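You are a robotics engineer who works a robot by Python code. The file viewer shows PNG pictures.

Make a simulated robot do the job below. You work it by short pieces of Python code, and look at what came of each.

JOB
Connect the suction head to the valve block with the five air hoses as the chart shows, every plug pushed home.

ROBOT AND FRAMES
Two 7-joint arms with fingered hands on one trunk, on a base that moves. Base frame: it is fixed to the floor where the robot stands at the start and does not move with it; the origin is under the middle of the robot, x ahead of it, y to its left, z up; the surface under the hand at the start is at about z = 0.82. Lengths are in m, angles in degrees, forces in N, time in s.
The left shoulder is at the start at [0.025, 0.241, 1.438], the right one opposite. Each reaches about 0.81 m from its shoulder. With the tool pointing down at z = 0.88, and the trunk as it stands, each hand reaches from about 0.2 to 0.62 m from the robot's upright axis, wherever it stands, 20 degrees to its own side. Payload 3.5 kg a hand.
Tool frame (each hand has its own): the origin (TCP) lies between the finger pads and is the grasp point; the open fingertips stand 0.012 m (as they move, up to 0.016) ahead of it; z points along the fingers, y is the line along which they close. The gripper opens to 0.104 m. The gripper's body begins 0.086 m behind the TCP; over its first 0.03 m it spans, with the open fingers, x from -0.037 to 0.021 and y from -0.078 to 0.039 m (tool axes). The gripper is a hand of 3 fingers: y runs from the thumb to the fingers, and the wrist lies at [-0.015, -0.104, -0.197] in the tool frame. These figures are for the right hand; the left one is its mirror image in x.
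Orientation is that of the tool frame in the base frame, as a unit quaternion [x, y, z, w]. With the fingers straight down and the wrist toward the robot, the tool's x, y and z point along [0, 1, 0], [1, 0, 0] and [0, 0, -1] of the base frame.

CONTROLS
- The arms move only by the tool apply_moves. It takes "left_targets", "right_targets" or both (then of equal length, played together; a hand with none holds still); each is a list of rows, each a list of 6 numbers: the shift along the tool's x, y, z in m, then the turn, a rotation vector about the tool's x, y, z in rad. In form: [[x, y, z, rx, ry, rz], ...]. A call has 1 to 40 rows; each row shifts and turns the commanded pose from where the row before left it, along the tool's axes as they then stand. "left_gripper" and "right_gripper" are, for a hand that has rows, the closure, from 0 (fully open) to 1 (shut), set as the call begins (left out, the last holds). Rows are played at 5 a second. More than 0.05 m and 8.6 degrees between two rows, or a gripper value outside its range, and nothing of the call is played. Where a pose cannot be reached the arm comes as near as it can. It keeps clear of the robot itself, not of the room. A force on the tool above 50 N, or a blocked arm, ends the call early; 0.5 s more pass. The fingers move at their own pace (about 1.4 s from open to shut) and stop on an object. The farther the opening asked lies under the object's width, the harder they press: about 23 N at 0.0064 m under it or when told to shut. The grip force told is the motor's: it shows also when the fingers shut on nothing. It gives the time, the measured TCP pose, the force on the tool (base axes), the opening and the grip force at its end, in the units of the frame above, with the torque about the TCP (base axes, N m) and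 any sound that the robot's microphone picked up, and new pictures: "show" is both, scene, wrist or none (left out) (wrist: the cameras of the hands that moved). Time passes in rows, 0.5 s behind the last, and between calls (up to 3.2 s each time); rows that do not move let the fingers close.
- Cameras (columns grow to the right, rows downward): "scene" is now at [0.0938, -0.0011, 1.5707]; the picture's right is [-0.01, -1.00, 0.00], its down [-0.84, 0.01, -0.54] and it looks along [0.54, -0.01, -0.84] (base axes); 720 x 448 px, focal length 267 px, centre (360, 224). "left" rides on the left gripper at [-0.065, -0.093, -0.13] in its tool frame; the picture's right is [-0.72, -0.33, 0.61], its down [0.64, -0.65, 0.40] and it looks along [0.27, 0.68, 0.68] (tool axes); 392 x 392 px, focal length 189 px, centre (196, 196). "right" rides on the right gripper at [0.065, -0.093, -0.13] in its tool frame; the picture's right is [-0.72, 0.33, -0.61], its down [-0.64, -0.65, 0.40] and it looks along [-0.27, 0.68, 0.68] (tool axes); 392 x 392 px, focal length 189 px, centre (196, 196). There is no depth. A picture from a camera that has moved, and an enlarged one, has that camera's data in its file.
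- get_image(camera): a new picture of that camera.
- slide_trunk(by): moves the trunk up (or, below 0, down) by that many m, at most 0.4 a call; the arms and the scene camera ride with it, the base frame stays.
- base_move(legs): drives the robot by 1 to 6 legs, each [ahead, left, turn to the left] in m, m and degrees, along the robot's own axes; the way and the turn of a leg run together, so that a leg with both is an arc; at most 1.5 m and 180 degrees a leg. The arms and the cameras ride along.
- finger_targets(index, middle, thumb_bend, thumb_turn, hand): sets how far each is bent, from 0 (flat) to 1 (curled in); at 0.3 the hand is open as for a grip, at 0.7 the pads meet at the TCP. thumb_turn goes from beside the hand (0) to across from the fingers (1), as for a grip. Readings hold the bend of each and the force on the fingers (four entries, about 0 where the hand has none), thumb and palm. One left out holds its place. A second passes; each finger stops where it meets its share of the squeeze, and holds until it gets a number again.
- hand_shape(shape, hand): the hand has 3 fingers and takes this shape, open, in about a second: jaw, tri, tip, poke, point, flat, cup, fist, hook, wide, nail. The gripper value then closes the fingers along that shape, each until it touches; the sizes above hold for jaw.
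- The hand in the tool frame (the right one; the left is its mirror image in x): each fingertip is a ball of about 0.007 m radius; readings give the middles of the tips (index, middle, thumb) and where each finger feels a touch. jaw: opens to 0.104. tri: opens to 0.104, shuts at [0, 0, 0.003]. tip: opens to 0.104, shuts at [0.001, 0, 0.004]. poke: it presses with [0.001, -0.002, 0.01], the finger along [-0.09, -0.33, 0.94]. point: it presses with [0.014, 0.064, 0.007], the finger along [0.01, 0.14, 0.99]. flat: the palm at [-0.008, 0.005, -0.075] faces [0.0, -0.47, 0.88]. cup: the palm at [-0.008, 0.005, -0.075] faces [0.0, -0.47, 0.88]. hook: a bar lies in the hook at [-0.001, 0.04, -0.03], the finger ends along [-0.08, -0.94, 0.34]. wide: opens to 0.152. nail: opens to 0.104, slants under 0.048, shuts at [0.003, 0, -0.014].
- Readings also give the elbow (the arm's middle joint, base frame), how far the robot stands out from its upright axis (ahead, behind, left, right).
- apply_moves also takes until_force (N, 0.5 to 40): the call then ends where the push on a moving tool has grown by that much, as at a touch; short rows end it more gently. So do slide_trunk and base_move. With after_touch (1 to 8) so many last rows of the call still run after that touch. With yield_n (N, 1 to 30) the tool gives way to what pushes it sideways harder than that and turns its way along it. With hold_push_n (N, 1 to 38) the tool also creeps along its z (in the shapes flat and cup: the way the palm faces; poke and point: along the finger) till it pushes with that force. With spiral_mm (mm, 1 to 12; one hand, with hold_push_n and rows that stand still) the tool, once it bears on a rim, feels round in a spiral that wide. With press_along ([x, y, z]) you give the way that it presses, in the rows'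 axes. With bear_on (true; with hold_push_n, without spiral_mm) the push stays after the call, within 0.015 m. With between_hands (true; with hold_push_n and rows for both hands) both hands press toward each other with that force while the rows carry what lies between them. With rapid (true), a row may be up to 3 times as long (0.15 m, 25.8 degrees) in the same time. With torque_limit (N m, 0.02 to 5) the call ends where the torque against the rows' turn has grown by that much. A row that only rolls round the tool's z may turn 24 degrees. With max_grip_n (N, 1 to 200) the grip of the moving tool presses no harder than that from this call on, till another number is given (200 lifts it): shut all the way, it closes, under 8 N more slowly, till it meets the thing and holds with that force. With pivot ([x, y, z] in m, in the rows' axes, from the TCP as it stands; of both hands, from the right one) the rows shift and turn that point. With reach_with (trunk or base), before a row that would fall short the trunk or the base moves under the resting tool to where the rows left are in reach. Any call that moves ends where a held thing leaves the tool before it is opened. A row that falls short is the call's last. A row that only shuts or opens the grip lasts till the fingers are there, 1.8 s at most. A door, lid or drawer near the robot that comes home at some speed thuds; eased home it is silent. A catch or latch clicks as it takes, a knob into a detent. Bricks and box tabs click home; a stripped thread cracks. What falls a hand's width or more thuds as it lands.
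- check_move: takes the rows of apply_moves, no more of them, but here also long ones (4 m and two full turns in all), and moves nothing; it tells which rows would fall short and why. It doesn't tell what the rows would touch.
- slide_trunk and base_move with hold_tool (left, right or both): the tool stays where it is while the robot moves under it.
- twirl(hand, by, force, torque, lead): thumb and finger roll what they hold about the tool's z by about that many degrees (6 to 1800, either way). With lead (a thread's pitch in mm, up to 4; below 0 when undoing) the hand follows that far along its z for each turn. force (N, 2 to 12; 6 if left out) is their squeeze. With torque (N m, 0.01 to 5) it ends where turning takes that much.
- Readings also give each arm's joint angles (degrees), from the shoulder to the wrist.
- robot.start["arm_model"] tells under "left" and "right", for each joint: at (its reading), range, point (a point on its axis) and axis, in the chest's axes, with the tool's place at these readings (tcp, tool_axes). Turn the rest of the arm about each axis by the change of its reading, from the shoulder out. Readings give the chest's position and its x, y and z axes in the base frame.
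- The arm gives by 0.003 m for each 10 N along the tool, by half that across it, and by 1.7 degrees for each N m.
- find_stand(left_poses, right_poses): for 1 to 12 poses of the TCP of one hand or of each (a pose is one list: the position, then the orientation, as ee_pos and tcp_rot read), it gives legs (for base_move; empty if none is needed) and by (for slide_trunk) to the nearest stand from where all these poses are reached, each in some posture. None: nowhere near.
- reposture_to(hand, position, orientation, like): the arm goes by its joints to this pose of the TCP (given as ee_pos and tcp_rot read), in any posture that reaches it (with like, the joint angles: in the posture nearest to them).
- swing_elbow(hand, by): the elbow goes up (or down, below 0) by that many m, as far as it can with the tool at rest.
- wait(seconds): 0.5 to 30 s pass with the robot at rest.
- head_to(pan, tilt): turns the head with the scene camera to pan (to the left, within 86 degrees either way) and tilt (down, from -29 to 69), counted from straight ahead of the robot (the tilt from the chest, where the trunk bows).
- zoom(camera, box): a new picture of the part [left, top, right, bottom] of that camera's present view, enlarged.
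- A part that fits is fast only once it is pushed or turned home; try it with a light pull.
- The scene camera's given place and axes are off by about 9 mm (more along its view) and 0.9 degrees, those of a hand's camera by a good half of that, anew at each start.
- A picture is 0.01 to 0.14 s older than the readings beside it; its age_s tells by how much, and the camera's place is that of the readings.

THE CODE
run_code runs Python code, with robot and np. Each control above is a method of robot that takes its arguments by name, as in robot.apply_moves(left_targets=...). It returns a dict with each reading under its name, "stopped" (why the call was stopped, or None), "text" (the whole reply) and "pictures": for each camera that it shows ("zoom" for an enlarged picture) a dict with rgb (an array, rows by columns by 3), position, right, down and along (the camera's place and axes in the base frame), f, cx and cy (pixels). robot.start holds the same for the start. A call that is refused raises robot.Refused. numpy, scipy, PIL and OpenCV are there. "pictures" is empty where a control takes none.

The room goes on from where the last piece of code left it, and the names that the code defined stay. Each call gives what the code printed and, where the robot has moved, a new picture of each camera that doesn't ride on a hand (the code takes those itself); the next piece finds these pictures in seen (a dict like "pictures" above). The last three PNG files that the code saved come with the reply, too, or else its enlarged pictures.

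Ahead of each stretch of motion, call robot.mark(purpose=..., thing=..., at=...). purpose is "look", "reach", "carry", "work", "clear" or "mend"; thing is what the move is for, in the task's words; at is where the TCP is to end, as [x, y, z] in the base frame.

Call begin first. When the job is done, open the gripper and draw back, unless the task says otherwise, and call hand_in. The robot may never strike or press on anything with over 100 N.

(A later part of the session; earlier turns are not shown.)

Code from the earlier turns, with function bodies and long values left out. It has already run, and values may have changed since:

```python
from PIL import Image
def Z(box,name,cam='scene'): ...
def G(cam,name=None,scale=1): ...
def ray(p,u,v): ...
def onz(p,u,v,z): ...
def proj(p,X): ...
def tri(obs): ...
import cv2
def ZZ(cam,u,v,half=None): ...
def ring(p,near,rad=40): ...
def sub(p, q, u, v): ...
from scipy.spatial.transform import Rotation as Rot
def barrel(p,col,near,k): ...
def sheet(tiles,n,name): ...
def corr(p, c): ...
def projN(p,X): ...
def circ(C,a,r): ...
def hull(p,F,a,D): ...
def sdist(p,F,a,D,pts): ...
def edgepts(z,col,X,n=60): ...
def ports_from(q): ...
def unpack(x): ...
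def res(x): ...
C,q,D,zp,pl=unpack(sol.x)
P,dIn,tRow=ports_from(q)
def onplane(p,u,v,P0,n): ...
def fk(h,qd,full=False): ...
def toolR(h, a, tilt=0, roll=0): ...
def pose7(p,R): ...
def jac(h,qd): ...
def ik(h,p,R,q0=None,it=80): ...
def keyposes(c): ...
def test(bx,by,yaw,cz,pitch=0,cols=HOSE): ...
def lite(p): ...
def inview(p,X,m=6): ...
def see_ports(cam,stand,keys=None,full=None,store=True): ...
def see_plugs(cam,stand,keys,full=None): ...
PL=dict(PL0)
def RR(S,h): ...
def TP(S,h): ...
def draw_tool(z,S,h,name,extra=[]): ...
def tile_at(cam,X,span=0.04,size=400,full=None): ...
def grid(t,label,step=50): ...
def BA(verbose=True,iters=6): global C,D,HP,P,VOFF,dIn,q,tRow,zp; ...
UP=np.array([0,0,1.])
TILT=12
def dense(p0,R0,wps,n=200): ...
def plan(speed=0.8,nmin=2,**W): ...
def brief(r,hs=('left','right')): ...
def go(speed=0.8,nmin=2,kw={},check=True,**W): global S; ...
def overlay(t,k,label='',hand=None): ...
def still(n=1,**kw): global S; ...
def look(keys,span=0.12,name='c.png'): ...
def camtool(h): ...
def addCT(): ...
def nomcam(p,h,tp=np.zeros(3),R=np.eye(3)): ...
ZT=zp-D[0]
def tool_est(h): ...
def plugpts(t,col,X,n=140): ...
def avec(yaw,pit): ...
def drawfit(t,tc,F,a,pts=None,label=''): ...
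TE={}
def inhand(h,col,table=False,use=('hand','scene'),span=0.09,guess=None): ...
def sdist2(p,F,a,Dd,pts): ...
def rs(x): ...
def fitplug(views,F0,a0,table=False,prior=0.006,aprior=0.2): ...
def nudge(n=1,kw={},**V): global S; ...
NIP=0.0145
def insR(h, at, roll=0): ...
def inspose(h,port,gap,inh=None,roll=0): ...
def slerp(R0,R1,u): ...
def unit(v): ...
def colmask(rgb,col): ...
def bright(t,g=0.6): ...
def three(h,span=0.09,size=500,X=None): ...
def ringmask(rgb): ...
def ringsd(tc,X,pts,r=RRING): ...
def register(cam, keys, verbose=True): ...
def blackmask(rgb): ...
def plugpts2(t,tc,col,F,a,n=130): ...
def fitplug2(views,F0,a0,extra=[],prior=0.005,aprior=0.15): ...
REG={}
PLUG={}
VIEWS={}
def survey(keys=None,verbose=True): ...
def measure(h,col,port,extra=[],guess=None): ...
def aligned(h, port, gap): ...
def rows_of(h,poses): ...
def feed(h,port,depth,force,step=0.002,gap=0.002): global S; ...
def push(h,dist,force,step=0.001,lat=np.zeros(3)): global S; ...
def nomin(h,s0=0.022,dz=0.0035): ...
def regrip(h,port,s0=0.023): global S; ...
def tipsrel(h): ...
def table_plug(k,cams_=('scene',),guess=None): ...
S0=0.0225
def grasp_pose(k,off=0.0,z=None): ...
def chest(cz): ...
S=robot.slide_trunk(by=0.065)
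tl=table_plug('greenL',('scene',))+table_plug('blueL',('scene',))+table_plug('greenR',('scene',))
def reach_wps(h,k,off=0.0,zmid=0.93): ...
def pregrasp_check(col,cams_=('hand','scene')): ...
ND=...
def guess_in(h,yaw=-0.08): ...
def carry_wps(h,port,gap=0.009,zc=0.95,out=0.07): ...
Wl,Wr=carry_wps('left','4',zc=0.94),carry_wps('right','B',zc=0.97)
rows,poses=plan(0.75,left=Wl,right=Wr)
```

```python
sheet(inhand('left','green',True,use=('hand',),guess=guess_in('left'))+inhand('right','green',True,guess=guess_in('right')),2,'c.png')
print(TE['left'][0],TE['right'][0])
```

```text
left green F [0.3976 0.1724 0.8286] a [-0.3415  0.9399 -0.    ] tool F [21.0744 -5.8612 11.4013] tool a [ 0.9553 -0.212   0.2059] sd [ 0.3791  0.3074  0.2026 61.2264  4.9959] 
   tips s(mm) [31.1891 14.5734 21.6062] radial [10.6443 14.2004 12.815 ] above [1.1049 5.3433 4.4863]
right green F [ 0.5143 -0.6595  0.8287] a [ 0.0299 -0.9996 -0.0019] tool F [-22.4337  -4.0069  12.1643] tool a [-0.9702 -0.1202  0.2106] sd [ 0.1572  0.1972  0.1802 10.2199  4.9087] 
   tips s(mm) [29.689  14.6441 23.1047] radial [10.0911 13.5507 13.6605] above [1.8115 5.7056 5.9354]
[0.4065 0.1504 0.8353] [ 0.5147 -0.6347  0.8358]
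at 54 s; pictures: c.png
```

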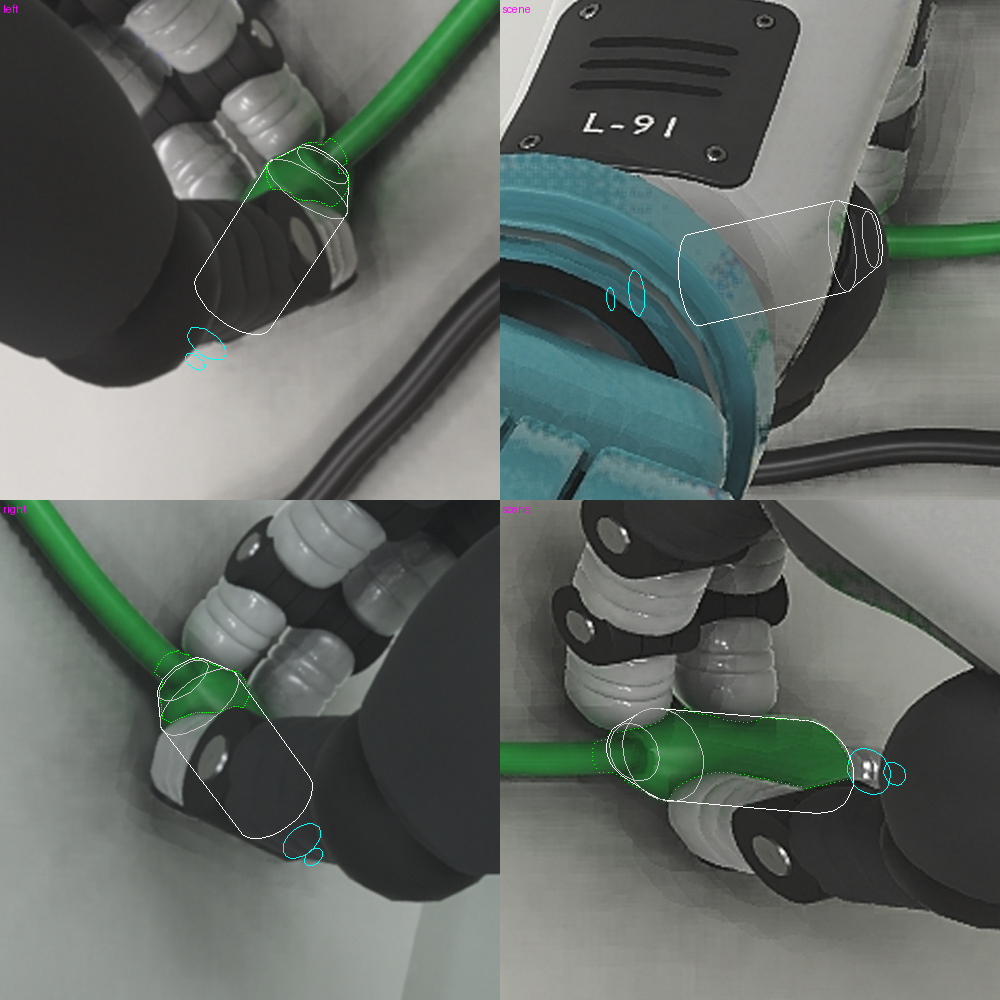

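```python
robot.mark(purpose='mend',thing='grip on the right green plug',at=list(map(float,TP(S,'right')-0.002*UP)))
nudge(right=-0.0023*UP+0.0012*PL['greenR'][1],kw=dict(right_gripper=0.8))
still(1,right_gripper=1.0)
sheet(inhand('right','green',True,guess=guess_in('right')),2,'b.png')
Wl,Wr=carry_wps('left','4',zc=0.94),carry_wps('right','B',zc=0.97)
robot.mark(purpose='carry',thing='green hose',at=list(map(float,Wl[-1][0])))
go(left=Wl,right=Wr,speed=0.75)
print(S['left_fingertips'],S['right_fingertips'])
survey(keys=list('2345ABDE'))
sheet(measure('left','green','4',guess=guess_in('left'))+measure('right','green','B',guess=guess_in('right')),3,'c.png'); tipsrel('left'); tipsrel('right')
```

```text
t 54.6 stopped: None
  right pos [0.5153, -0.6368, 0.8335] F [-0.4, 1.1, 3.1] w 0.0137 grip 0.0 ff [2.2, 0.1, 0.1, 0.0, 1.0, 0.0] q [-37.4, 43.4, 30.3, 99.2, 53.0, -38.9, -19.6]
  NOTE ["right joints allow a turn about the tool's z of: [260.0, -180.0]"]
t 55.9 stopped: None
  right pos [0.5154, -0.637, 0.833] F [-0.1, 0.6, 1.3] w 0.0113 grip 17.3 ff [9.9, 5.6, 0.0, 0.0, 13.9, 0.0] q [-37.4, 43.4, 30.2, 99.0, 53.1, -38.8, -19.7]
  NOTE ["right joints allow a turn about the tool's z of: [260.0, -180.0]"]
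right green F [ 0.514  -0.6587  0.8289] a [-0.0493 -0.9988 -0.0016] tool F [-20.6008  -5.0431   8.9463] tool a [-0.9577 -0.1987  0.2083] sd [0.1377 0.1836 0.1665 9.1337 4.8681] 
   tips s(mm) [28.8318 12.5331 19.7612] radial [11.75   14.6307 12.7156] above [0.0481 2.7965 2.2454]
t 60.6 stopped: None
  left pos [0.6458, 0.1391, 0.8756] F [-0.7, -0.3, -0.1] w 0.0064 grip 23.0 ff [0.0, 0.1, 0.1, 0.0, 0.1, 0.0] q [40.1, 24.1, -30.0, 71.3, 70.2, -76.9, -83.5]
  right pos [0.6841, -0.1354, 0.8756] F [0.5, -0.3, 0.5] w 0.0062 grip 15.8 ff [8.8, 7.7, 0.1, 0.1, 15.4, 0.0] q [45.6, 22.3, -45.3, 72.5, 72.4, -67.6, -73.0]
  NOTE ["left joints allow a turn about the tool's z of: [110.0, -100.0]", "right joints allow a turn about the tool's z of: [110.0, -80.0]"]
  err left [-0.5339 -1.8198  0.0193] deg [-0.2628  0.1672  0.2826]
  err right [-0.44    1.7381  0.0193] deg [-0.1778  0.096   0.15  ]
[[-0.0055, 0.004, 0.002], [0.0102, 0.0038, 0.0007], [-0.001, -0.0035, 0.0]] [[0.0062, 0.0119, 0.0041], [-0.0104, 0.0113, 0.0043], [0.0003, -0.0127, 0.0029]]
reg scene ['2', '5', 'A', 'D'] [ 0.0917 -0.0167  0.1237  0.0995  0.1435 -0.1483] 0.12
reg left ['3', '4', 'B'] [ 1.2695  0.6907 -0.9595  0.0126  0.3967 -0.4578] 0.15
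reg right ['3', '4', 'B'] [-0.4296  0.6714 -0.0785 -0.8732 -0.8535 -0.1358] 0.04
left nipple to port mm: along -12.5 right 19.5 up -10.1 | axis deg right 16.3 up -12.6 | tips s [29.3803 16.0465 27.8146] rad [ 4.5    12.8812 12.674 ] off [-0.  0. -0. -0.  0.  0.] sd [  2.7   1.9   4.  104.1 114.3]
right nipple to port mm: along -8.4 right 4.7 up 0.2 | axis deg right 9.1 up 2.4 | tips s [33.2347 17.1598 21.9019] rad [10.771  14.7232 13.0486] off [-0.3 -0.1 -0.   0.2 -0.5  0.3] sd [ 0.3  0.3  0.3 21.4 15.6]
  tips right [-1.892  -4.7748 -9.5295] up [ 3.8072 11.2366  7.0031]
  tips right [-10.297  -13.5881  11.9658] up [2.7613 5.3202 4.7524]
at 61 s; pictures: scene, b.png, c.png
```

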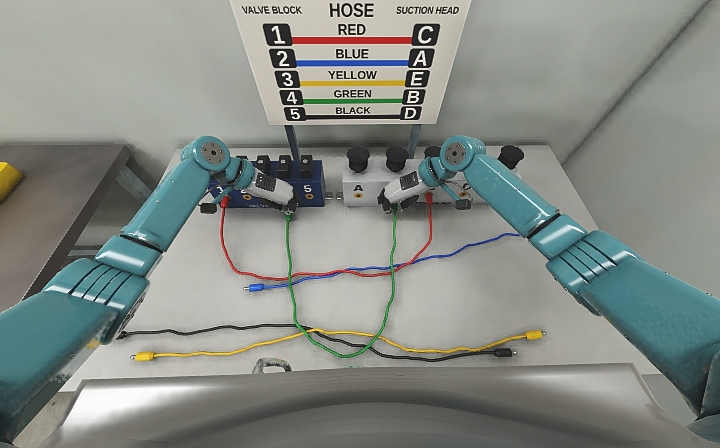

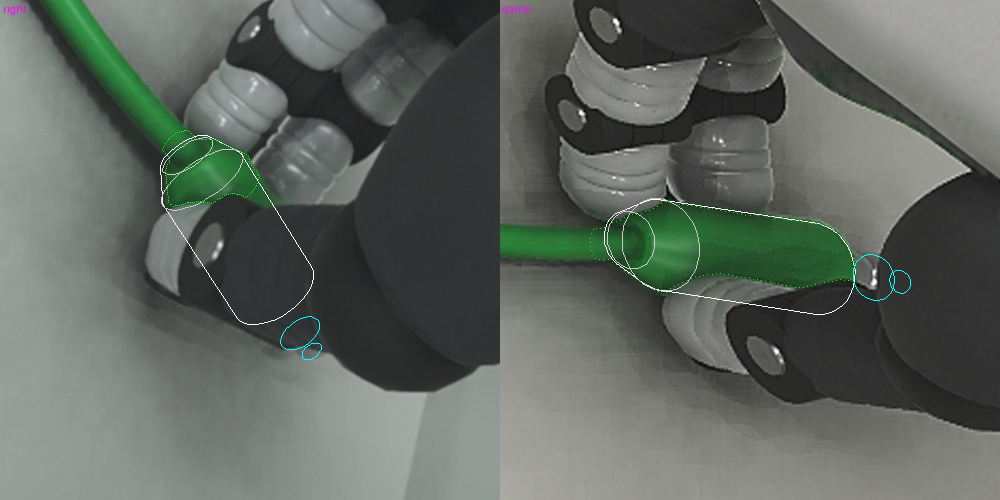

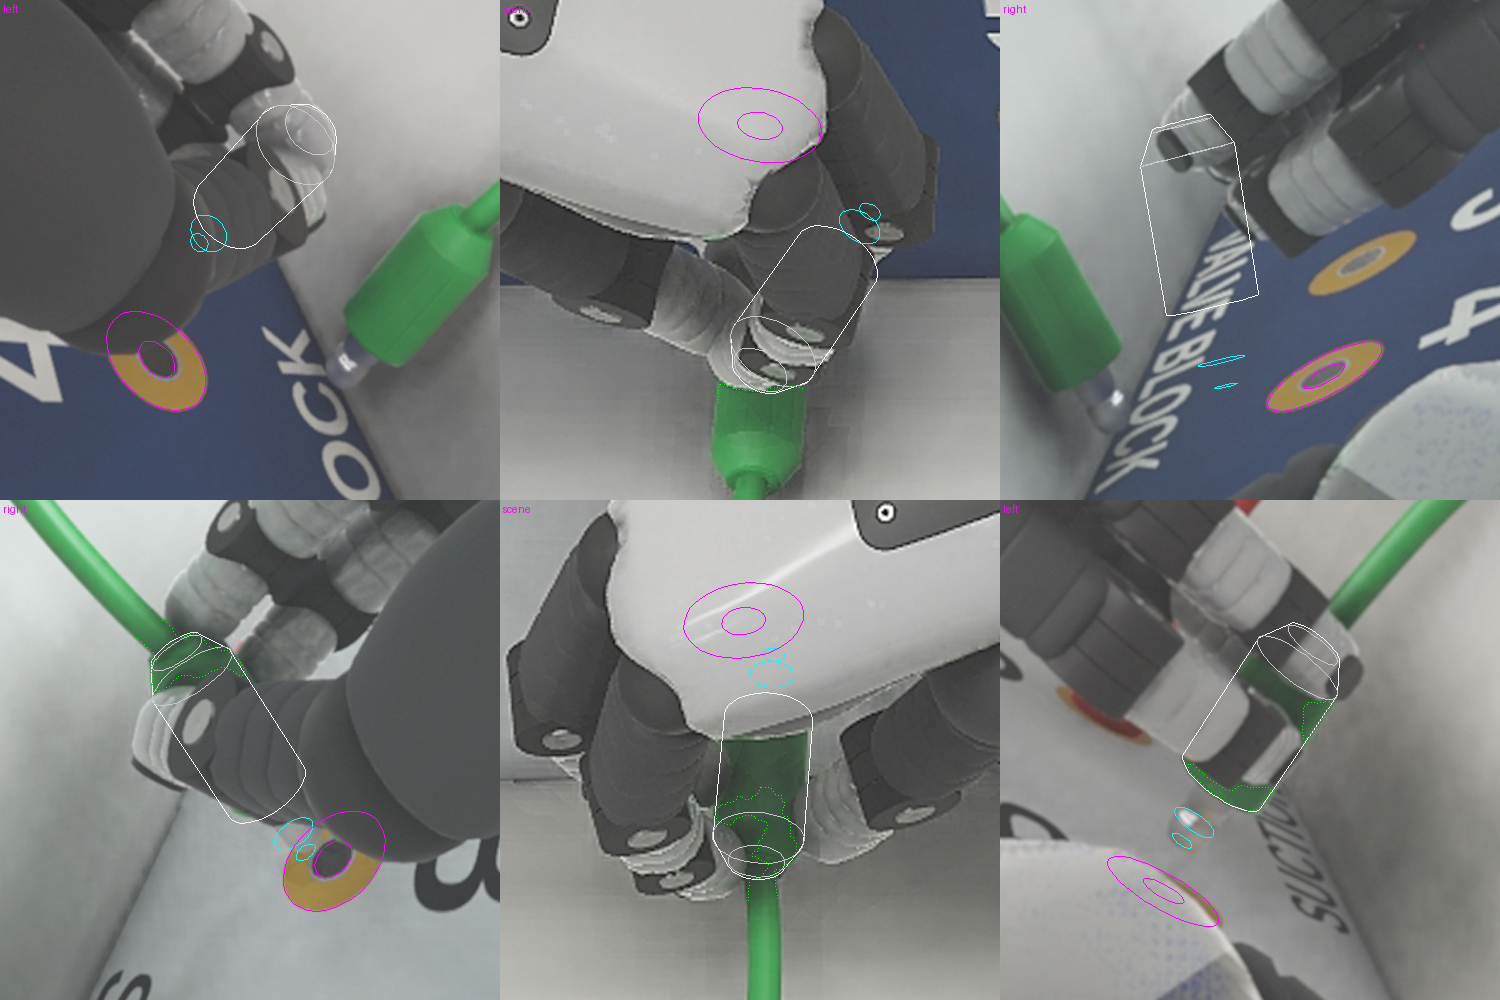

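```python
def colmask(rgb,col):
    b=cv2.GaussianBlur(rgb,(0,0),1.2); hsv=cv2.cvtColor(b,cv2.COLOR_RGB2HSV); H,S_,V=[hsv[...,i].astype(int) for i in range(3)]
    if col=='red': m=((H<8)|(H>170))&(S_>np.where(V>90,125,95))&(V>35)
    elif col=='blue': m=(H>100)&(H<122)&(S_>np.where(V>110,130,100))&(V>40)
    elif col=='green': m=(H>48)&(H<85)&(S_>np.where(V>90,95,68))&(V>18)
    elif col=='yellow': m=(H>17)&(H<33)&(S_>np.where(V>120,130,110))&(V>50)
    else: m=(V<85)&(S_<90)
    return m.astype(np.uint8)
tl=measure('right','green','B'); tipsrel('right')
sheet(tl,3,'c.png')
ts,tcs=VIEWS['right']; print([ (t['cam'],cv2.cvtColor(t['rgb'],cv2.COLOR_RGB2HSV)[260:300:10,270]) for t in ts[1:2]])
```

```text
right nipple to port mm: along -8.4 right 2.3 up 0.8 | axis deg right 6.0 up 3.4 | tips s [32.423  16.1496 22.283 ] rad [11.0344 14.0982 13.4626] off [-0.4 -0.1 -0.   0.  -0.4  0.2] sd [ 0.3  0.3  0.3 19.6 16.9]
  tips right [-10.5621 -13.0164  12.4307] up [3.0543 5.3116 4.9121]
[('scene', array([[64, 81, 47],
       [64, 78, 46],
       [64, 81, 47],
       [64, 81, 47]], dtype=uint8))]
at 61 s; pictures: c.png
```

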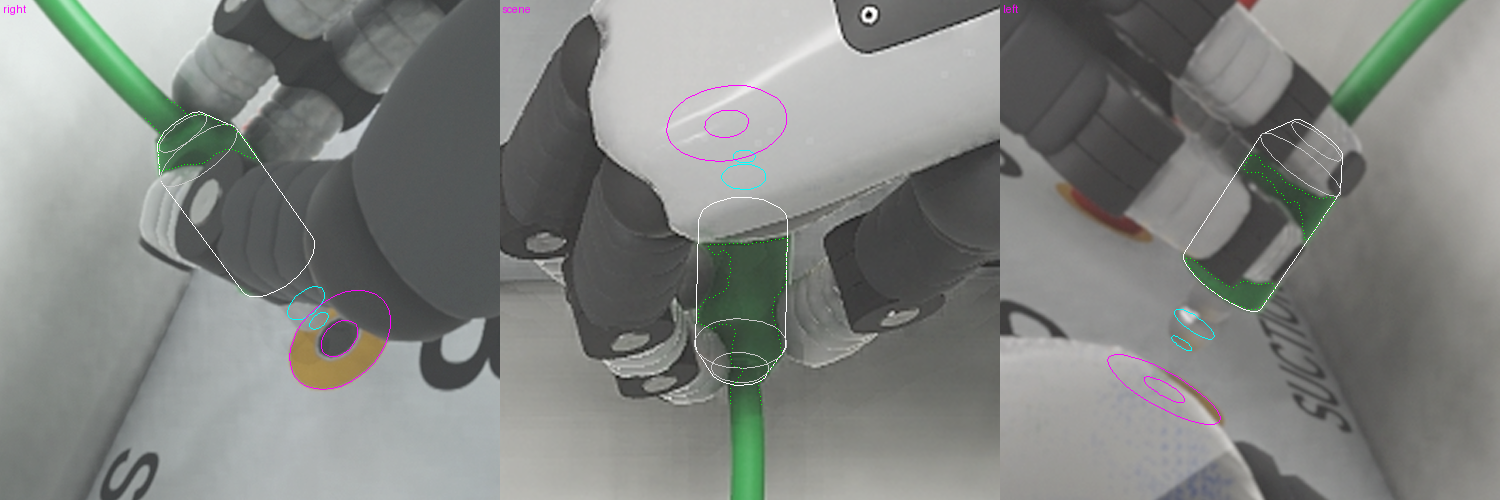

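```python
def closeup(h,span=0.045,g=0.5,s=-0.0):
    F,a=PLUG[h]; tl=[];tl2=[]
    for t in three(h,span=span,X=F+s*a):
        tc=corr(t,REG[t['cam']]); tl.append(Image.fromarray(bright(t,g)['rgb'])); tl2.append(drawfit(bright(t,g),tc,F,a,None,t['cam']))
    sheet(tl+tl2,len(tl),'c.png')
closeup('right',0.06,s=-0.005)
```

```text
at 61 s; pictures: c.png
```

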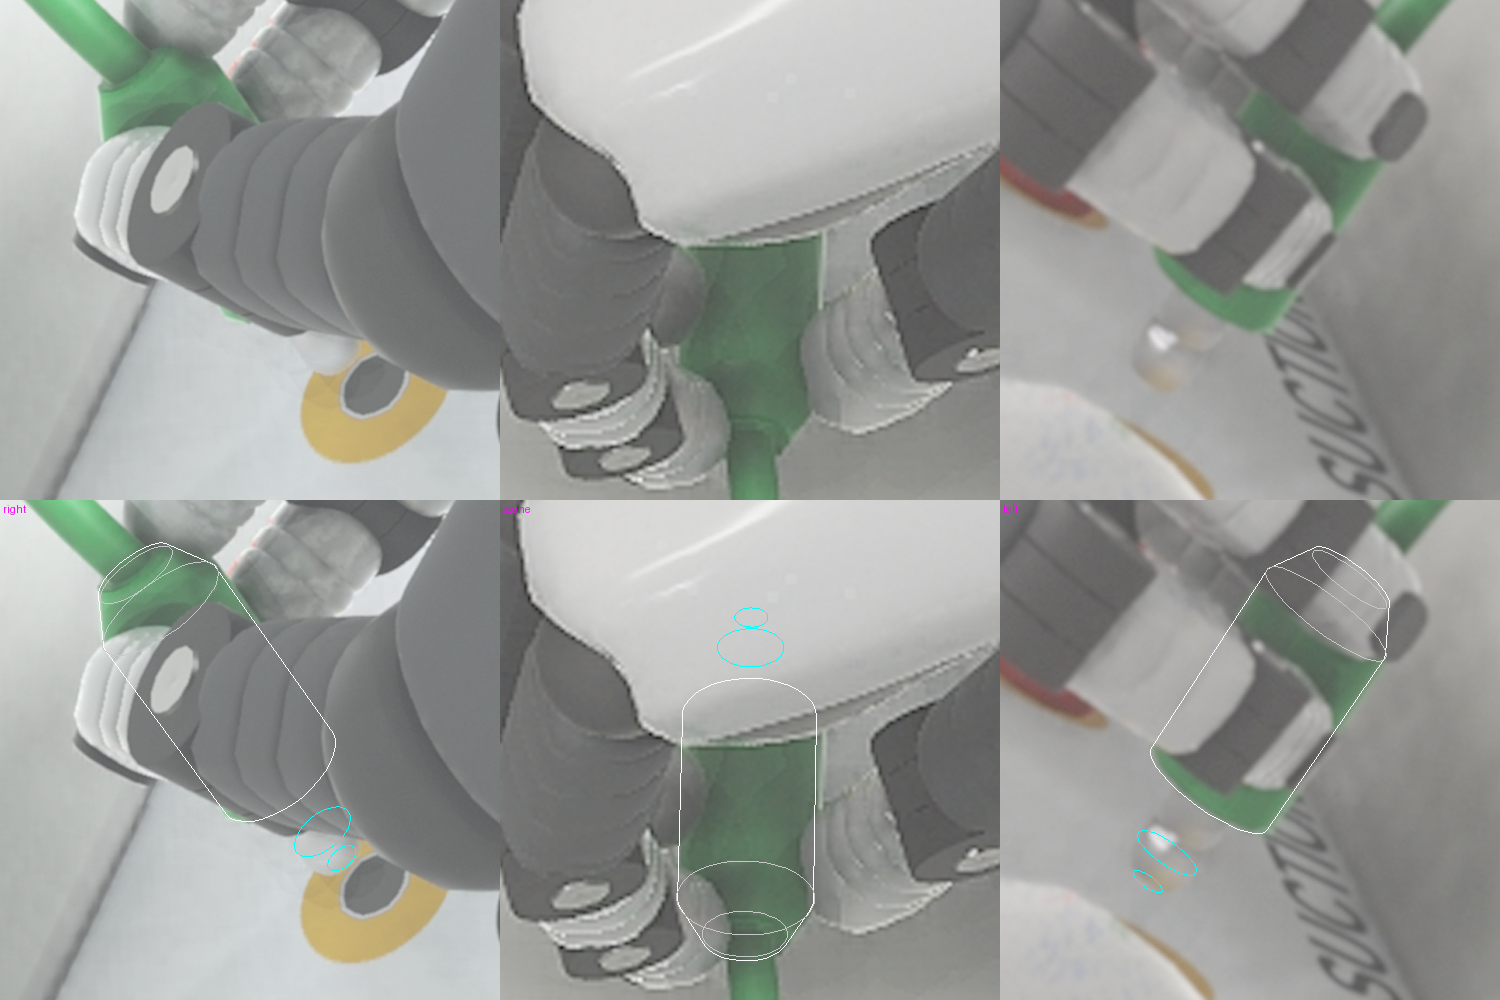

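```python
OUT=dict(left=-1,right=1)
def aligned(h,port,gap,frac=1.0):
    F,a=PLUG[h]; ax=np.cross(a,dIn); n=np.linalg.norm(ax); dR=Rot.from_rotvec(frac*ax/n*np.arctan2(n,a@dIn)).as_matrix()
    tp=TP(S,h); return P[port]-gap*dIn+dR@(tp-(F+NIP*a)),dR@RR(S,h)
def feed_poses(h,port,depth,frac=1.0,gap=0.0025,step=0.002,m=None):
    p,R=aligned(h,port,gap,frac); n=int(np.ceil((depth+gap)/step)); p0,R0=TP(S,h),RR(S,h)
    m=m or max(2,int(np.ceil(max(np.linalg.norm(p-p0)/0.005,np.degrees(Rot.from_matrix(R@R0.T).magnitude())/3))))
    F,a=PLUG[h]; n0=F+NIP*a; nt=R0.T@(n0-p0); n1=p+R@nt; poses=[]
    for i in range(m):
        u=(i+1)/m; Ri=slerp(R0,R,u); poses.append((n0+(n1-n0)*u-Ri@nt,Ri))
    poses.append((p+0.0007*dIn,R))
    for i in range(n):
        d=(depth+gap)*(i+1)/n; ov=max(0,d-gap-0.010)
        poses.append((p+dIn*d+ov*(0.13*OUT[h]*tRow+0.08*UP),R))
    return poses,p+gap*dIn
def feed(force,depth,frac=1.0,**HP_):
    global S
    fp={h:feed_poses(h,port,depth,frac) for h,port in HP_.items()}; m=max(len(v[0]) for v in fp.values())
    if len(fp)>1:
        n=int(np.ceil((depth+0.0025)/0.002))+1; fp={h:feed_poses(h,port,depth,frac,m=m-n) for h,port in HP_.items()}
    S=robot.apply_moves(**{h+'_targets':rows_of(h,v[0]) for h,v in fp.items()},until_force=force); brief(S,list(fp))
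    for h,v in fp.items():
        f=np.array(S[h+'_wrist_force']); print(' ',h,'depth by arm mm %.1f'%((TP(S,h)-v[1])@dIn*1000),'force along %.1f right %.1f up %.1f'%(f@dIn,f@tRow,f[2]),S[h+'_moment'])
F,a=PLUG['right']; PLUG['right']=(F+0.0004*tRow,a)
robot.mark(purpose='work',thing='green plug into suction head port B',at=list(map(float,aligned('right','B',-NIP)[0])))
feed(28,0.026,0.85,right='B')
survey(keys=list('2345ABDE'),verbose=False)
sheet(measure('right','green','B'),3,'c.png'); tipsrel('right')
```

```text
t 61.6 stopped: stopped in row 1 (left hand): the held thing left the tool; the commanded pose is now the measured one
  right pos [0.6839, -0.1358, 0.8758] F [0.9, 0.2, 0.5] w 0.0056 grip 15.3 ff [8.7, 7.6, 0.0, 0.0, 16.5, 0.0] q [45.5, 22.4, -45.4, 72.8, 72.2, -67.5, -72.7]
  NOTE ["right joints allow a turn about the tool's z of: [110.0, -70.0]", 'stopped in row 1 (left hand): the held thing left the tool; the commanded pose is now the measured one']
  right depth by arm mm -8.7 force along 0.9 right -0.1 up 0.5 [0.03, -0.02, 0.0]
right nipple to port mm: along -8.6 right 2.9 up 0.4 | axis deg right 6.3 up 3.1 | tips s [33.7671 16.1989 23.0116] rad [ 9.7228 14.222  14.4617] off [-0.4 -0.  -0.2  0.  -0.4  0.1] sd [ 0.3  0.3  0.3 19.7 17.5]
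  tips right [ -9.3046 -12.9766  13.336 ] up [2.68   5.7113 5.3105]
at 62 s; pictures: scene, c.png
```

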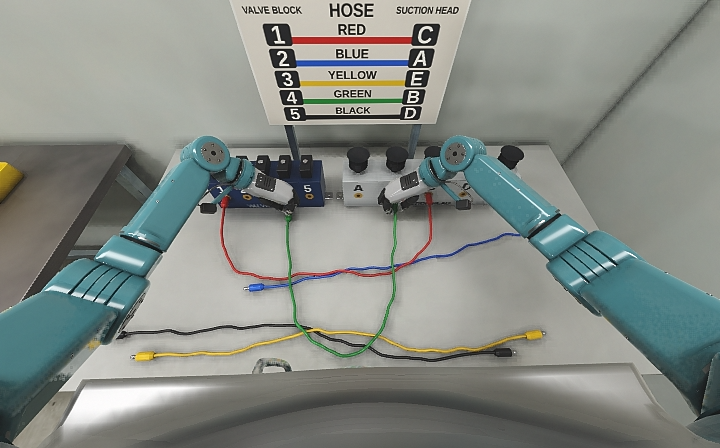

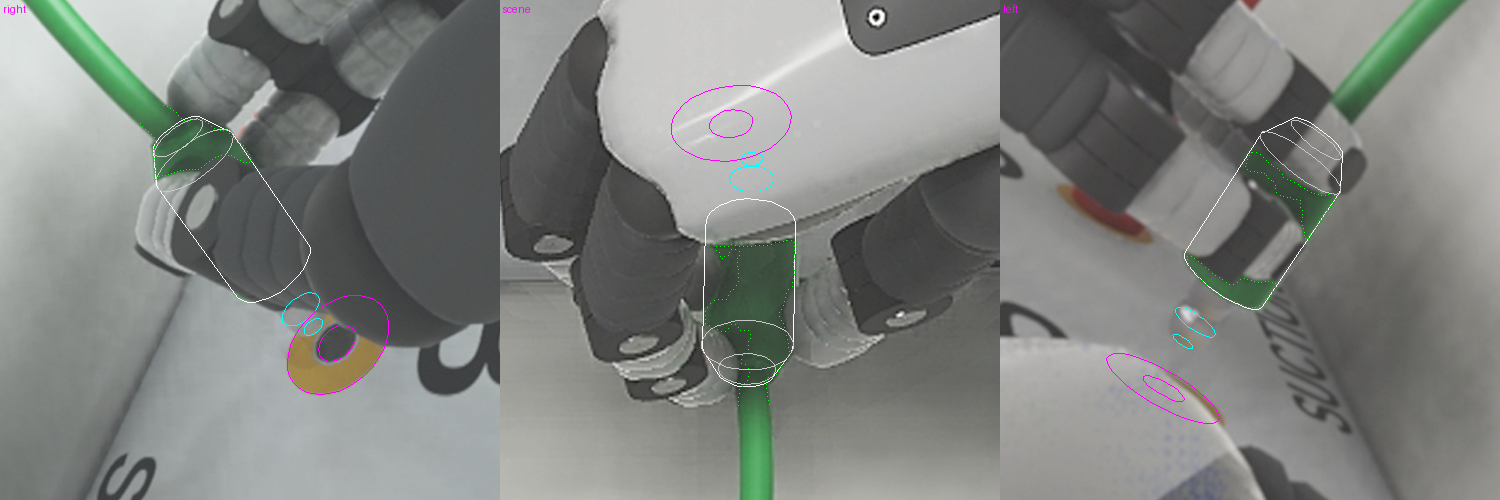

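```python
feed(28,0.026,0.85,right='B')
survey(keys=list('2345ABDE'),verbose=False)
sheet(measure('right','green','B'),3,'c.png'); tipsrel('right')
```

```text
t 65.7 stopped: None
  right pos [0.7091, -0.1335, 0.8789] F [-20.7, -1.0, 0.3] w 0.0048 grip 22.8 ff [19.1, 10.9, 0.0, 0.0, 20.0, 0.0] q [54.2, 15.2, -45.2, 52.4, 78.0, -73.8, -86.9]
  NOTE ["right joints allow a turn about the tool's z of: [140.0, -20.0]", 'heard: snap']
  right depth by arm mm 16.6 force along -20.6 right -1.8 up 0.3 [0.01, 0.12, 0.18]
right nipple to port mm: along 14.6 right -0.4 up -0.4 | axis deg right 1.5 up -0.6 | tips s [30.238  14.0294 23.2892] rad [ 9.8668 13.3025 12.9234] off [-0.1  0.  -0.1 -0.  -0.  -0. ] sd [ 0.3  0.3  0.3 12.7 24.4]
  tips right [ -9.2851 -11.9294  12.2346] up [3.3264 5.8742 4.1537]
at 66 s; pictures: scene, c.png
```

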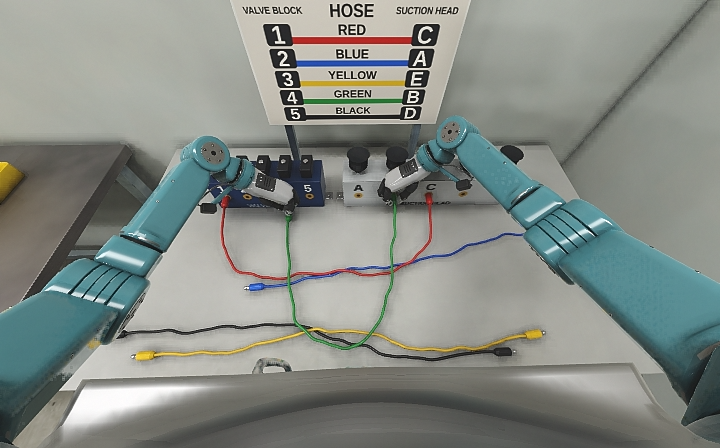

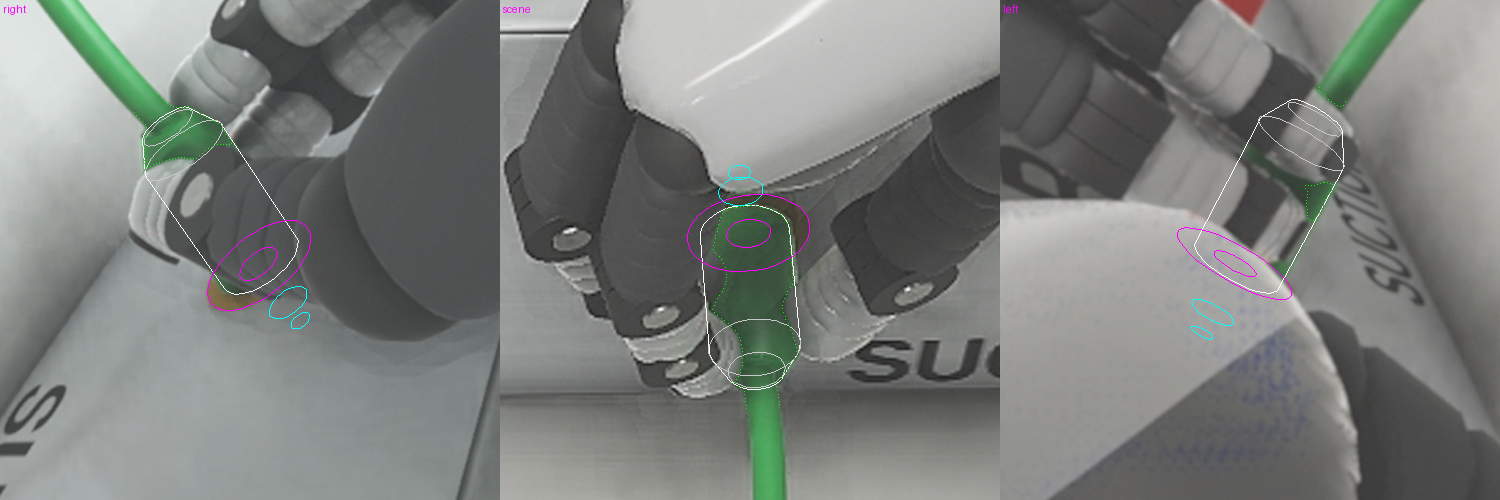

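```python
def pull(*hs,N=5):
    V={}
    for h in hs:
        f=-np.array(S[h+'_wrist_force'])@dIn; ov=max(f,0)/1.65/1000
        V[h]=-(ov+N/1650)*dIn-ov*(0.13*OUT[h]*tRow+0.08*UP)
    nudge(4,**V)
    for h in hs: print(' ',h,'pull N %.1f'%(np.array(S[h+'_wrist_force'])@dIn))
robot.mark(purpose='work',thing='light pull on the green plug in port B',at=list(map(float,TP(S,'right')-0.006*dIn)))
pull('right')
survey(keys=list('2345ABDE'),verbose=False)
tl=measure('right','green','B')
g0=(P['4']-0.021*dIn+0.004*tRow)*[1,1,0]+zp*UP
tl+=table_plug('greenL',('left','scene','right'),guess=(g0,dIn))
F,a=PL['greenL']; print((F-P['4'])@dIn,(F-P['4'])@tRow)
sheet(tl,3,'c.png')
```

```text
t 67.0 stopped: None
  right pos [0.7031, -0.1337, 0.8825] F [-1.6, -2.1, 8.3] w 0.0049 grip 5.1 ff [0.0, 5.2, 0.0, 0.1, 12.7, 0.0] q [51.9, 17.5, -45.0, 59.0, 76.9, -72.9, -83.4]
  NOTE ["right joints allow a turn about the tool's z of: [130.0, -30.0]"]
  right pull N -1.9
right nipple to port mm: along 14.3 right 0.1 up -0.0 | axis deg right 1.6 up 4.1 | tips s [32.0451 16.7331 26.7567] rad [14.0955 16.4127 15.6593] off [-0.2  0.1 -0.2 -0.1 -0.  -0.1] sd [ 0.   0.3  0.3 10.5 11.1]
greenL F [0.6733 0.1494 0.8295] yaw 8.8 moved [269.7767 -23.907    0.9234]
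-0.019396164452609204 -0.004805921141862835
at 67 s; pictures: scene, c.png
```

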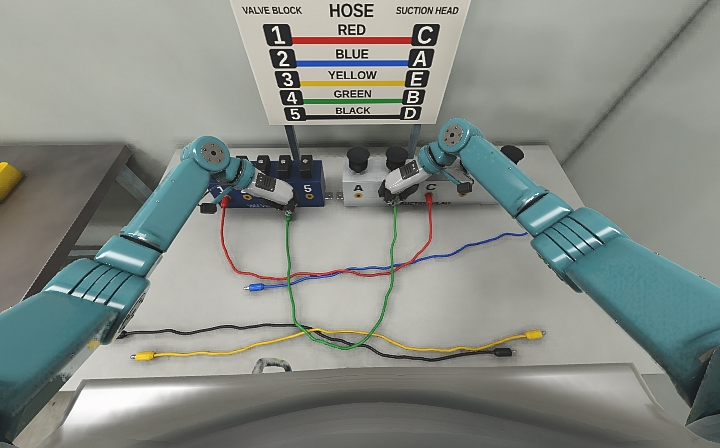

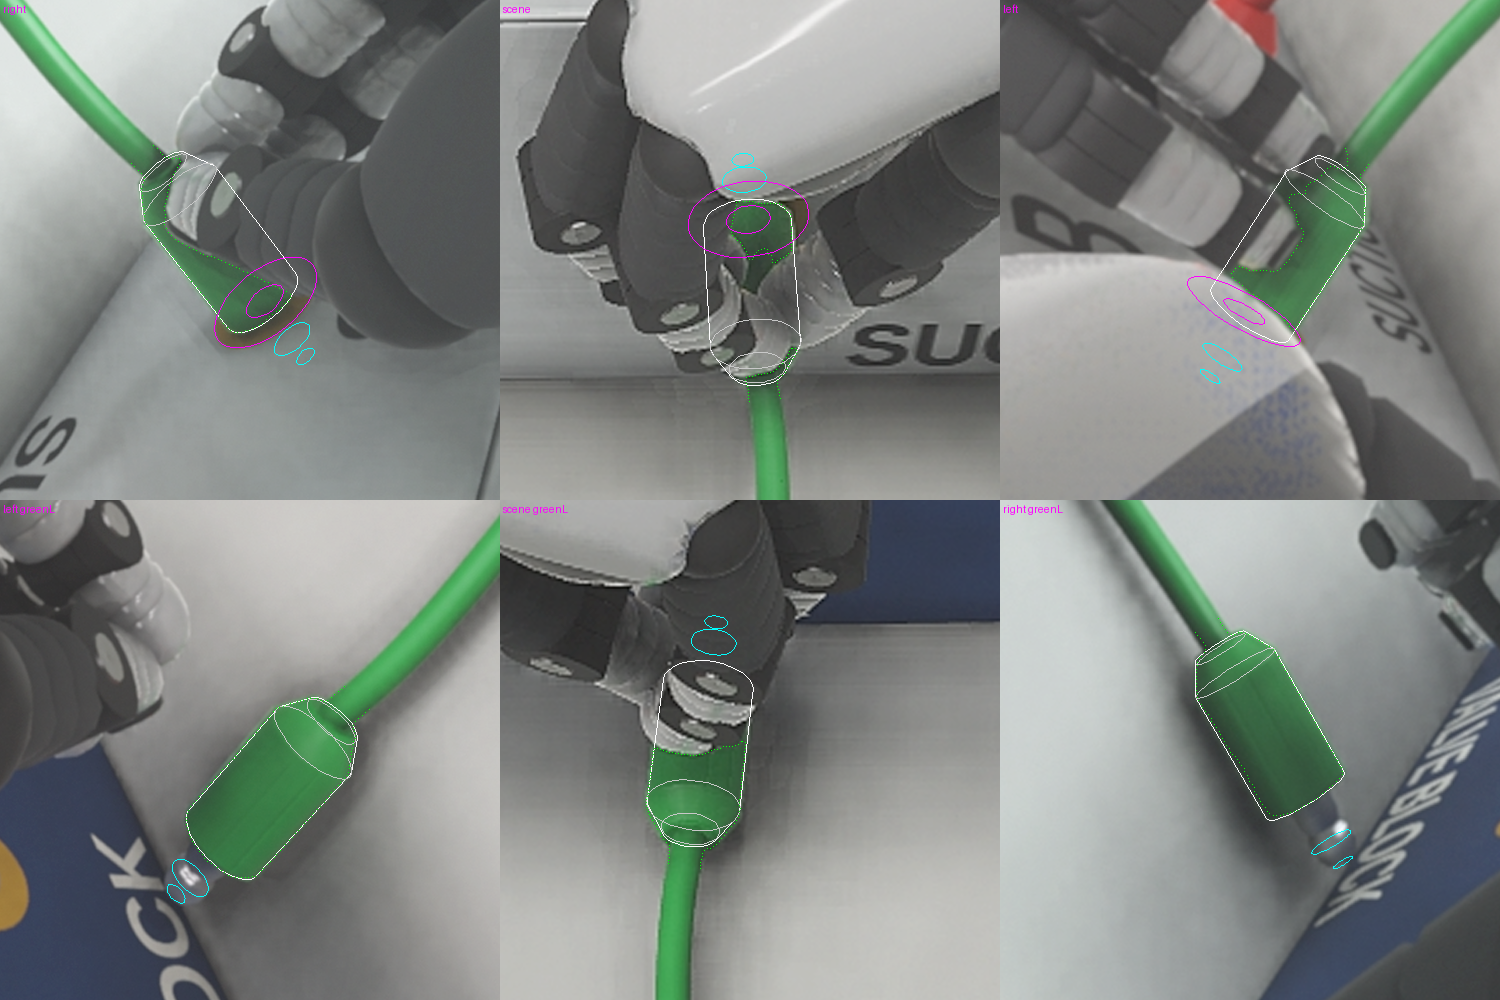

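```python
S0=0.0207
gL,RgL=grasp_pose('greenL',0,ZT+0.0155)
h='right'; F,a=PLUG[h]; Ft,at=nomin(h,0.020); Rg=toolR(h,dIn,TILT); pg=P['B']+((F-P['B'])@dIn)*dIn-Rg@Ft+(TP(S,h)-TE[h][0])+0.002*UP
l0=TP(S,'left'); print(gL-l0,pg-TP(S,'right'))
robot.mark(purpose='mend',thing='fallen green plug',at=list(map(float,gL)))
still(1,left_gripper=0.72,right_gripper=0.74)
print(TP(S,'right'))
pg=pg-0.002*UP
go(left=[(gL+0.02*UP,RgL),(gL,RgL)],right=[(pg,Rg)],speed=0.4)
def pregrasp1(h,k):
    tp,R=TE[h]; F,a=PL[k]; tl=[]
    t=nomcam(tile_at(h,F-0.012*a,0.09,500),h,tp,R); tc=corr(t,C[h]); pts,kk=plugpts2(t,tc,k[:-1],F,a)
    F2,a2,sd=fitplug([(tc,pts,kk)],F,a,table=True,prior=0.002,aprior=0.03)
    tl.append(drawfit(bright(t,0.8),tc,F2,a2,pts,h))
    t=tile_at('scene',F-0.012*a,0.09,500); tl.append(drawfit(bright(t,0.8),corr(t,REG['scene']),F,a,None,'scene (expected)'))
    print(k,'hand cam - expected mm: axial %.1f across %.1f'%((F2-F)@a*1000,(F2-F)@R[:,1]*1000))
    Fm=(F+F2)/2; rel=tp+np.array(S[h+'_fingertips'])@R.T-Fm
    print('   tips s',-rel@a*1000,'across',rel@R[:,1]*1000,'up',rel[:,2]*1000)
    g=Fm-S0*a; g[2]=ZT+0.0125; print('   nudge',(g-tp)*1000); return g-tp,tl
survey(keys=list('2345ABDE'),verbose=False)
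tp,R=TE['right']; F,a=PLUG['right']
tl=measure('right','green','B',guess=(R.T@(F-tp),R.T@dIn)); tipsrel('right')
nl,t2=pregrasp1('left','greenL'); sheet(tl+t2,3,'c.png')
```

```text
[ 0.0069  0.0068 -0.0401] [ 0.0072  0.0002 -0.0076]
t 69.1 stopped: None
  left pos [0.6454, 0.1398, 0.8759] F [-0.5, 0.6, 0.4] w 0.0272 grip 0.1 ff [0.0, 0.1, 0.0, 0.0, 0.0, 0.0] q [40.0, 24.2, -30.0, 71.5, 70.2, -76.9, -83.3]
  right pos [0.7027, -0.1339, 0.8827] F [0.2, -0.4, 0.4] w 0.0281 grip 0.0 ff [0.0, 0.1, 0.0, 0.0, 0.1, 0.0] q [51.9, 17.6, -45.0, 59.4, 76.9, -73.0, -83.1]
  NOTE ["left joints allow a turn about the tool's z of: [110.0, -100.0]", "right joints allow a turn about the tool's z of: [130.0, -30.0]"]
[ 0.7027 -0.1339  0.8827]
t 70.4 stopped: None
  left pos [0.6525, 0.1471, 0.8364] F [1.2, -0.3, -0.2] w 0.0272 grip 0.0 ff [0.1, 0.0, 0.0, 0.0, 0.1, 0.0] q [38.4, 22.1, -29.8, 65.1, 67.7, -70.1, -84.8]
  right pos [0.7102, -0.1337, 0.8681] F [-0.6, 0.0, 0.4] w 0.0285 grip 0.1 ff [0.0, 0.1, 0.0, 0.0, 0.0, 0.0] q [48.0, 19.0, -44.7, 64.4, 71.0, -65.2, -73.1]
  NOTE ["left joints allow a turn about the tool's z of: [50.0, -90.0]", "right joints allow a turn about the tool's z of: [110.0, -40.0]"]
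  err left [-0.3259  0.9016  0.3899] deg [ 0.1214 -0.0748 -0.0679]
  err right [-0.1024 -0.2431 -4.8182] deg [-0.3954  0.3459  0.0836]
right nipple to port mm: along 14.5 right -0.4 up -1.1 | axis deg right 0.2 up 1.0 | tips s [27.5227  9.1256 20.3873] rad [21.4211 20.7243 21.1148] off [-0.1  0.2 -0.3 -0.1 -0.  -0.1] sd [ 0.3  0.3  0.4  9.6 14.5]
  tips right [-20.6779 -20.6033  20.9638] up [-5.5904 -2.2323 -2.52  ]
greenL hand cam - expected mm: axial -0.3 across 0.8
   tips s [24.154   7.8266 18.7169] across [ 20.2718  20.6718 -23.3282] up [1.8898 5.3961 3.8837]
   nudge [-0.7403 -1.1417 -3.4456]
at 70 s; pictures: scene, c.png
```

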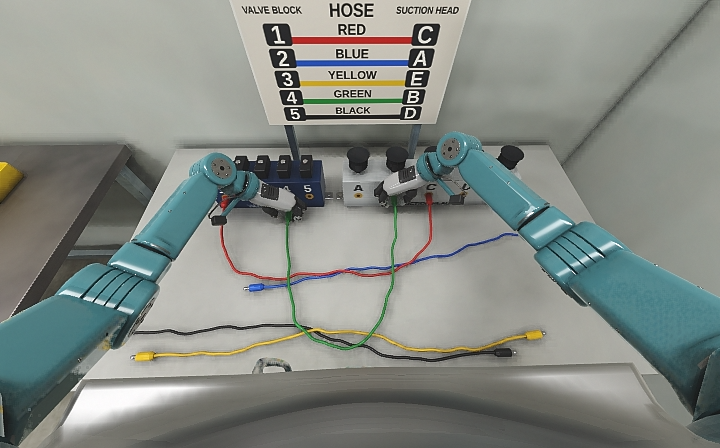

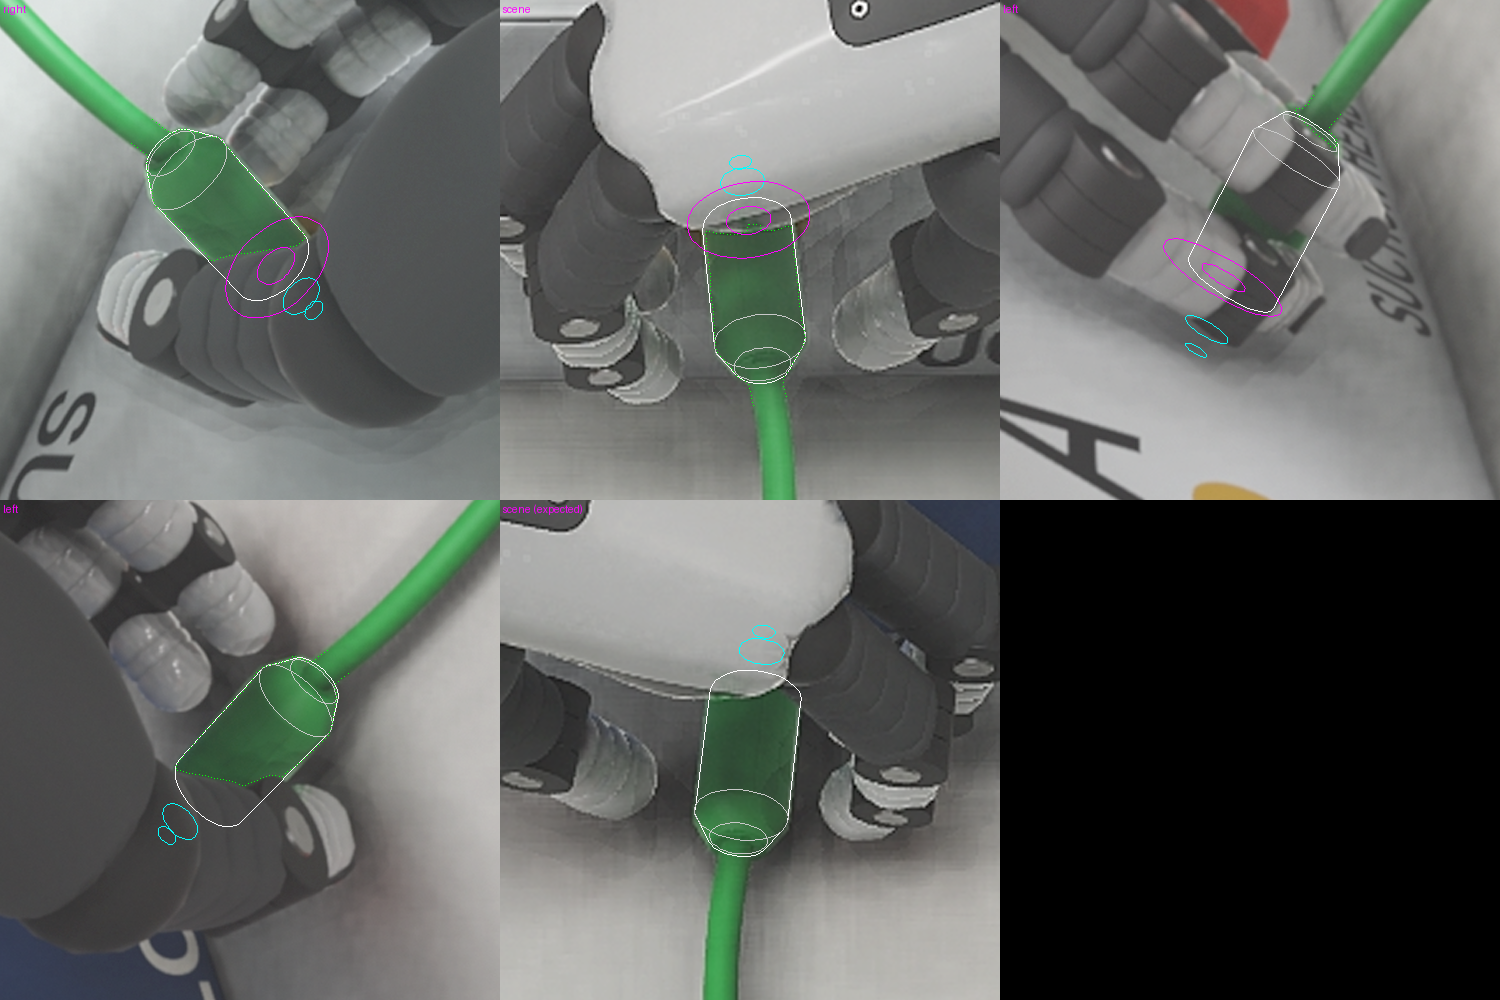

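```python
nudge(left=nl-0.0005*dIn,right=0.0028*UP+0.001*dIn)
still(1,left_gripper=1.0,right_gripper=1.0,max_grip_n=16)
print(S['left_fingertips'],S['right_fingertips'])
def guess_in(h,yaw=-0.03):
    s=1 if h=='left' else -1; at=unit([s*0.978,yaw,0.208]); return at*0.0205+np.array([0,0,0.0045]),at
p1,R1=inspose('left','4',0.008,guess_in('left')); l0=TP(S,'left'); r0=TP(S,'right')
robot.mark(purpose='carry',thing='green plug to valve port 4',at=list(map(float,p1)))
go(left=[(l0+0.02*UP-0.004*dIn,RR(S,'left')),(p1,R1)],right=[(r0-0.0035*dIn,RR(S,'right'))],speed=0.35)
print('pull N',np.array(S['right_wrist_force'])@dIn)
survey(keys=list('2345ABDE'),verbose=False)
sheet(measure('left','green','4',guess=guess_in('left'))+measure('right','green','B'),3,'c.png'); tipsrel('left')
```

```text
t 70.9 stopped: None
  left pos [0.6534, 0.1449, 0.8335] F [0.7, 0.1, 2.8] w 0.0272 grip 0.1 ff [2.9, 0.1, 0.0, 0.0, 0.1, 0.0] q [38.2, 22.0, -29.8, 65.0, 67.7, -69.7, -85.0]
  right pos [0.7103, -0.1337, 0.871] F [-0.1, -0.1, 0.9] w 0.0285 grip 0.1 ff [0.1, 0.0, 0.0, 0.1, 0.1, 0.0] q [48.2, 19.0, -44.7, 64.6, 71.0, -65.4, -73.0]
  NOTE ["left joints allow a turn about the tool's z of: [50.0, -90.0]", "right joints allow a turn about the tool's z of: [110.0, -40.0]"]
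t 72.4 stopped: None
  left pos [0.6536, 0.1446, 0.834] F [-0.1, -0.6, 4.8] w 0.0097 grip 15.6 ff [10.2, 7.4, 0.1, 0.0, 16.7, 0.0] q [38.1, 22.0, -29.8, 65.2, 67.6, -69.7, -84.9]
  right pos [0.7101, -0.1337, 0.8706] F [-0.2, 0.7, 0.0] w 0.014 grip 15.8 ff [8.0, 5.5, 0.0, 0.0, 12.8, 0.0] q [48.2, 19.0, -44.7, 64.5, 71.0, -65.5, -73.0]
  NOTE ["left joints allow a turn about the tool's z of: [50.0, -90.0]", "right joints allow a turn about the tool's z of: [110.0, -40.0]"]
[[-0.0058, 0.0135, 0.0041], [0.0109, 0.0119, 0.004], [-0.0003, -0.0133, 0.003]] [[0.0071, 0.0114, 0.0039], [-0.0107, 0.0135, 0.0037], [0.0001, -0.0137, 0.0023]]
t 73.9 stopped: None
  left pos [0.6497, 0.1435, 0.8729] F [-0.2, -0.2, -0.3] w 0.0092 grip 15.7 ff [9.5, 5.7, 0.1, 0.0, 15.2, 0.0] q [39.9, 24.0, -29.8, 71.0, 69.2, -75.8, -81.5]
  right pos [0.7093, -0.1345, 0.8712] F [4.1, 1.7, -0.2] w 0.0134 grip 16.2 ff [8.1, 5.6, 0.0, 0.0, 12.9, 0.0] q [47.8, 19.4, -44.7, 65.5, 70.8, -65.4, -72.5]
  NOTE ["left joints allow a turn about the tool's z of: [110.0, -100.0]", "right joints allow a turn about the tool's z of: [110.0, -40.0]"]
  err left [ 0.0788  2.1998 -1.2135] deg [-0.087   0.6266 -0.1323]
  err right [ 2.6673 -0.3227  0.6   ] deg [-0.0861 -0.235  -0.1265]
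pull N 4.293529839744536
left nipple to port mm: along -8.6 right -1.8 up -5.3 | axis deg right 0.4 up -2.8 | tips s [25.1942  8.9966 19.4217] rad [13.5104 13.6044 13.9003] off [-0.   0.1  0.  -0.1 -0.2 -0.1] sd [ 0.3  0.3  0.3 11.3 18.7]
right nipple to port mm: along 14.1 right -0.2 up -1.6 | axis deg right -0.4 up -1.3 | tips s [27.5872 10.2862 20.3309] rad [11.2971 12.8502 14.5992] off [ 0.1  0.1 -0.1 -0.   0.1 -0.1] sd [ 0.3  0.3  0.4  8.9 16.8]
  tips right [ 13.3982  12.2349 -13.2538] up [1.738  5.9449 4.1795]
at 74 s; pictures: scene, c.png
```

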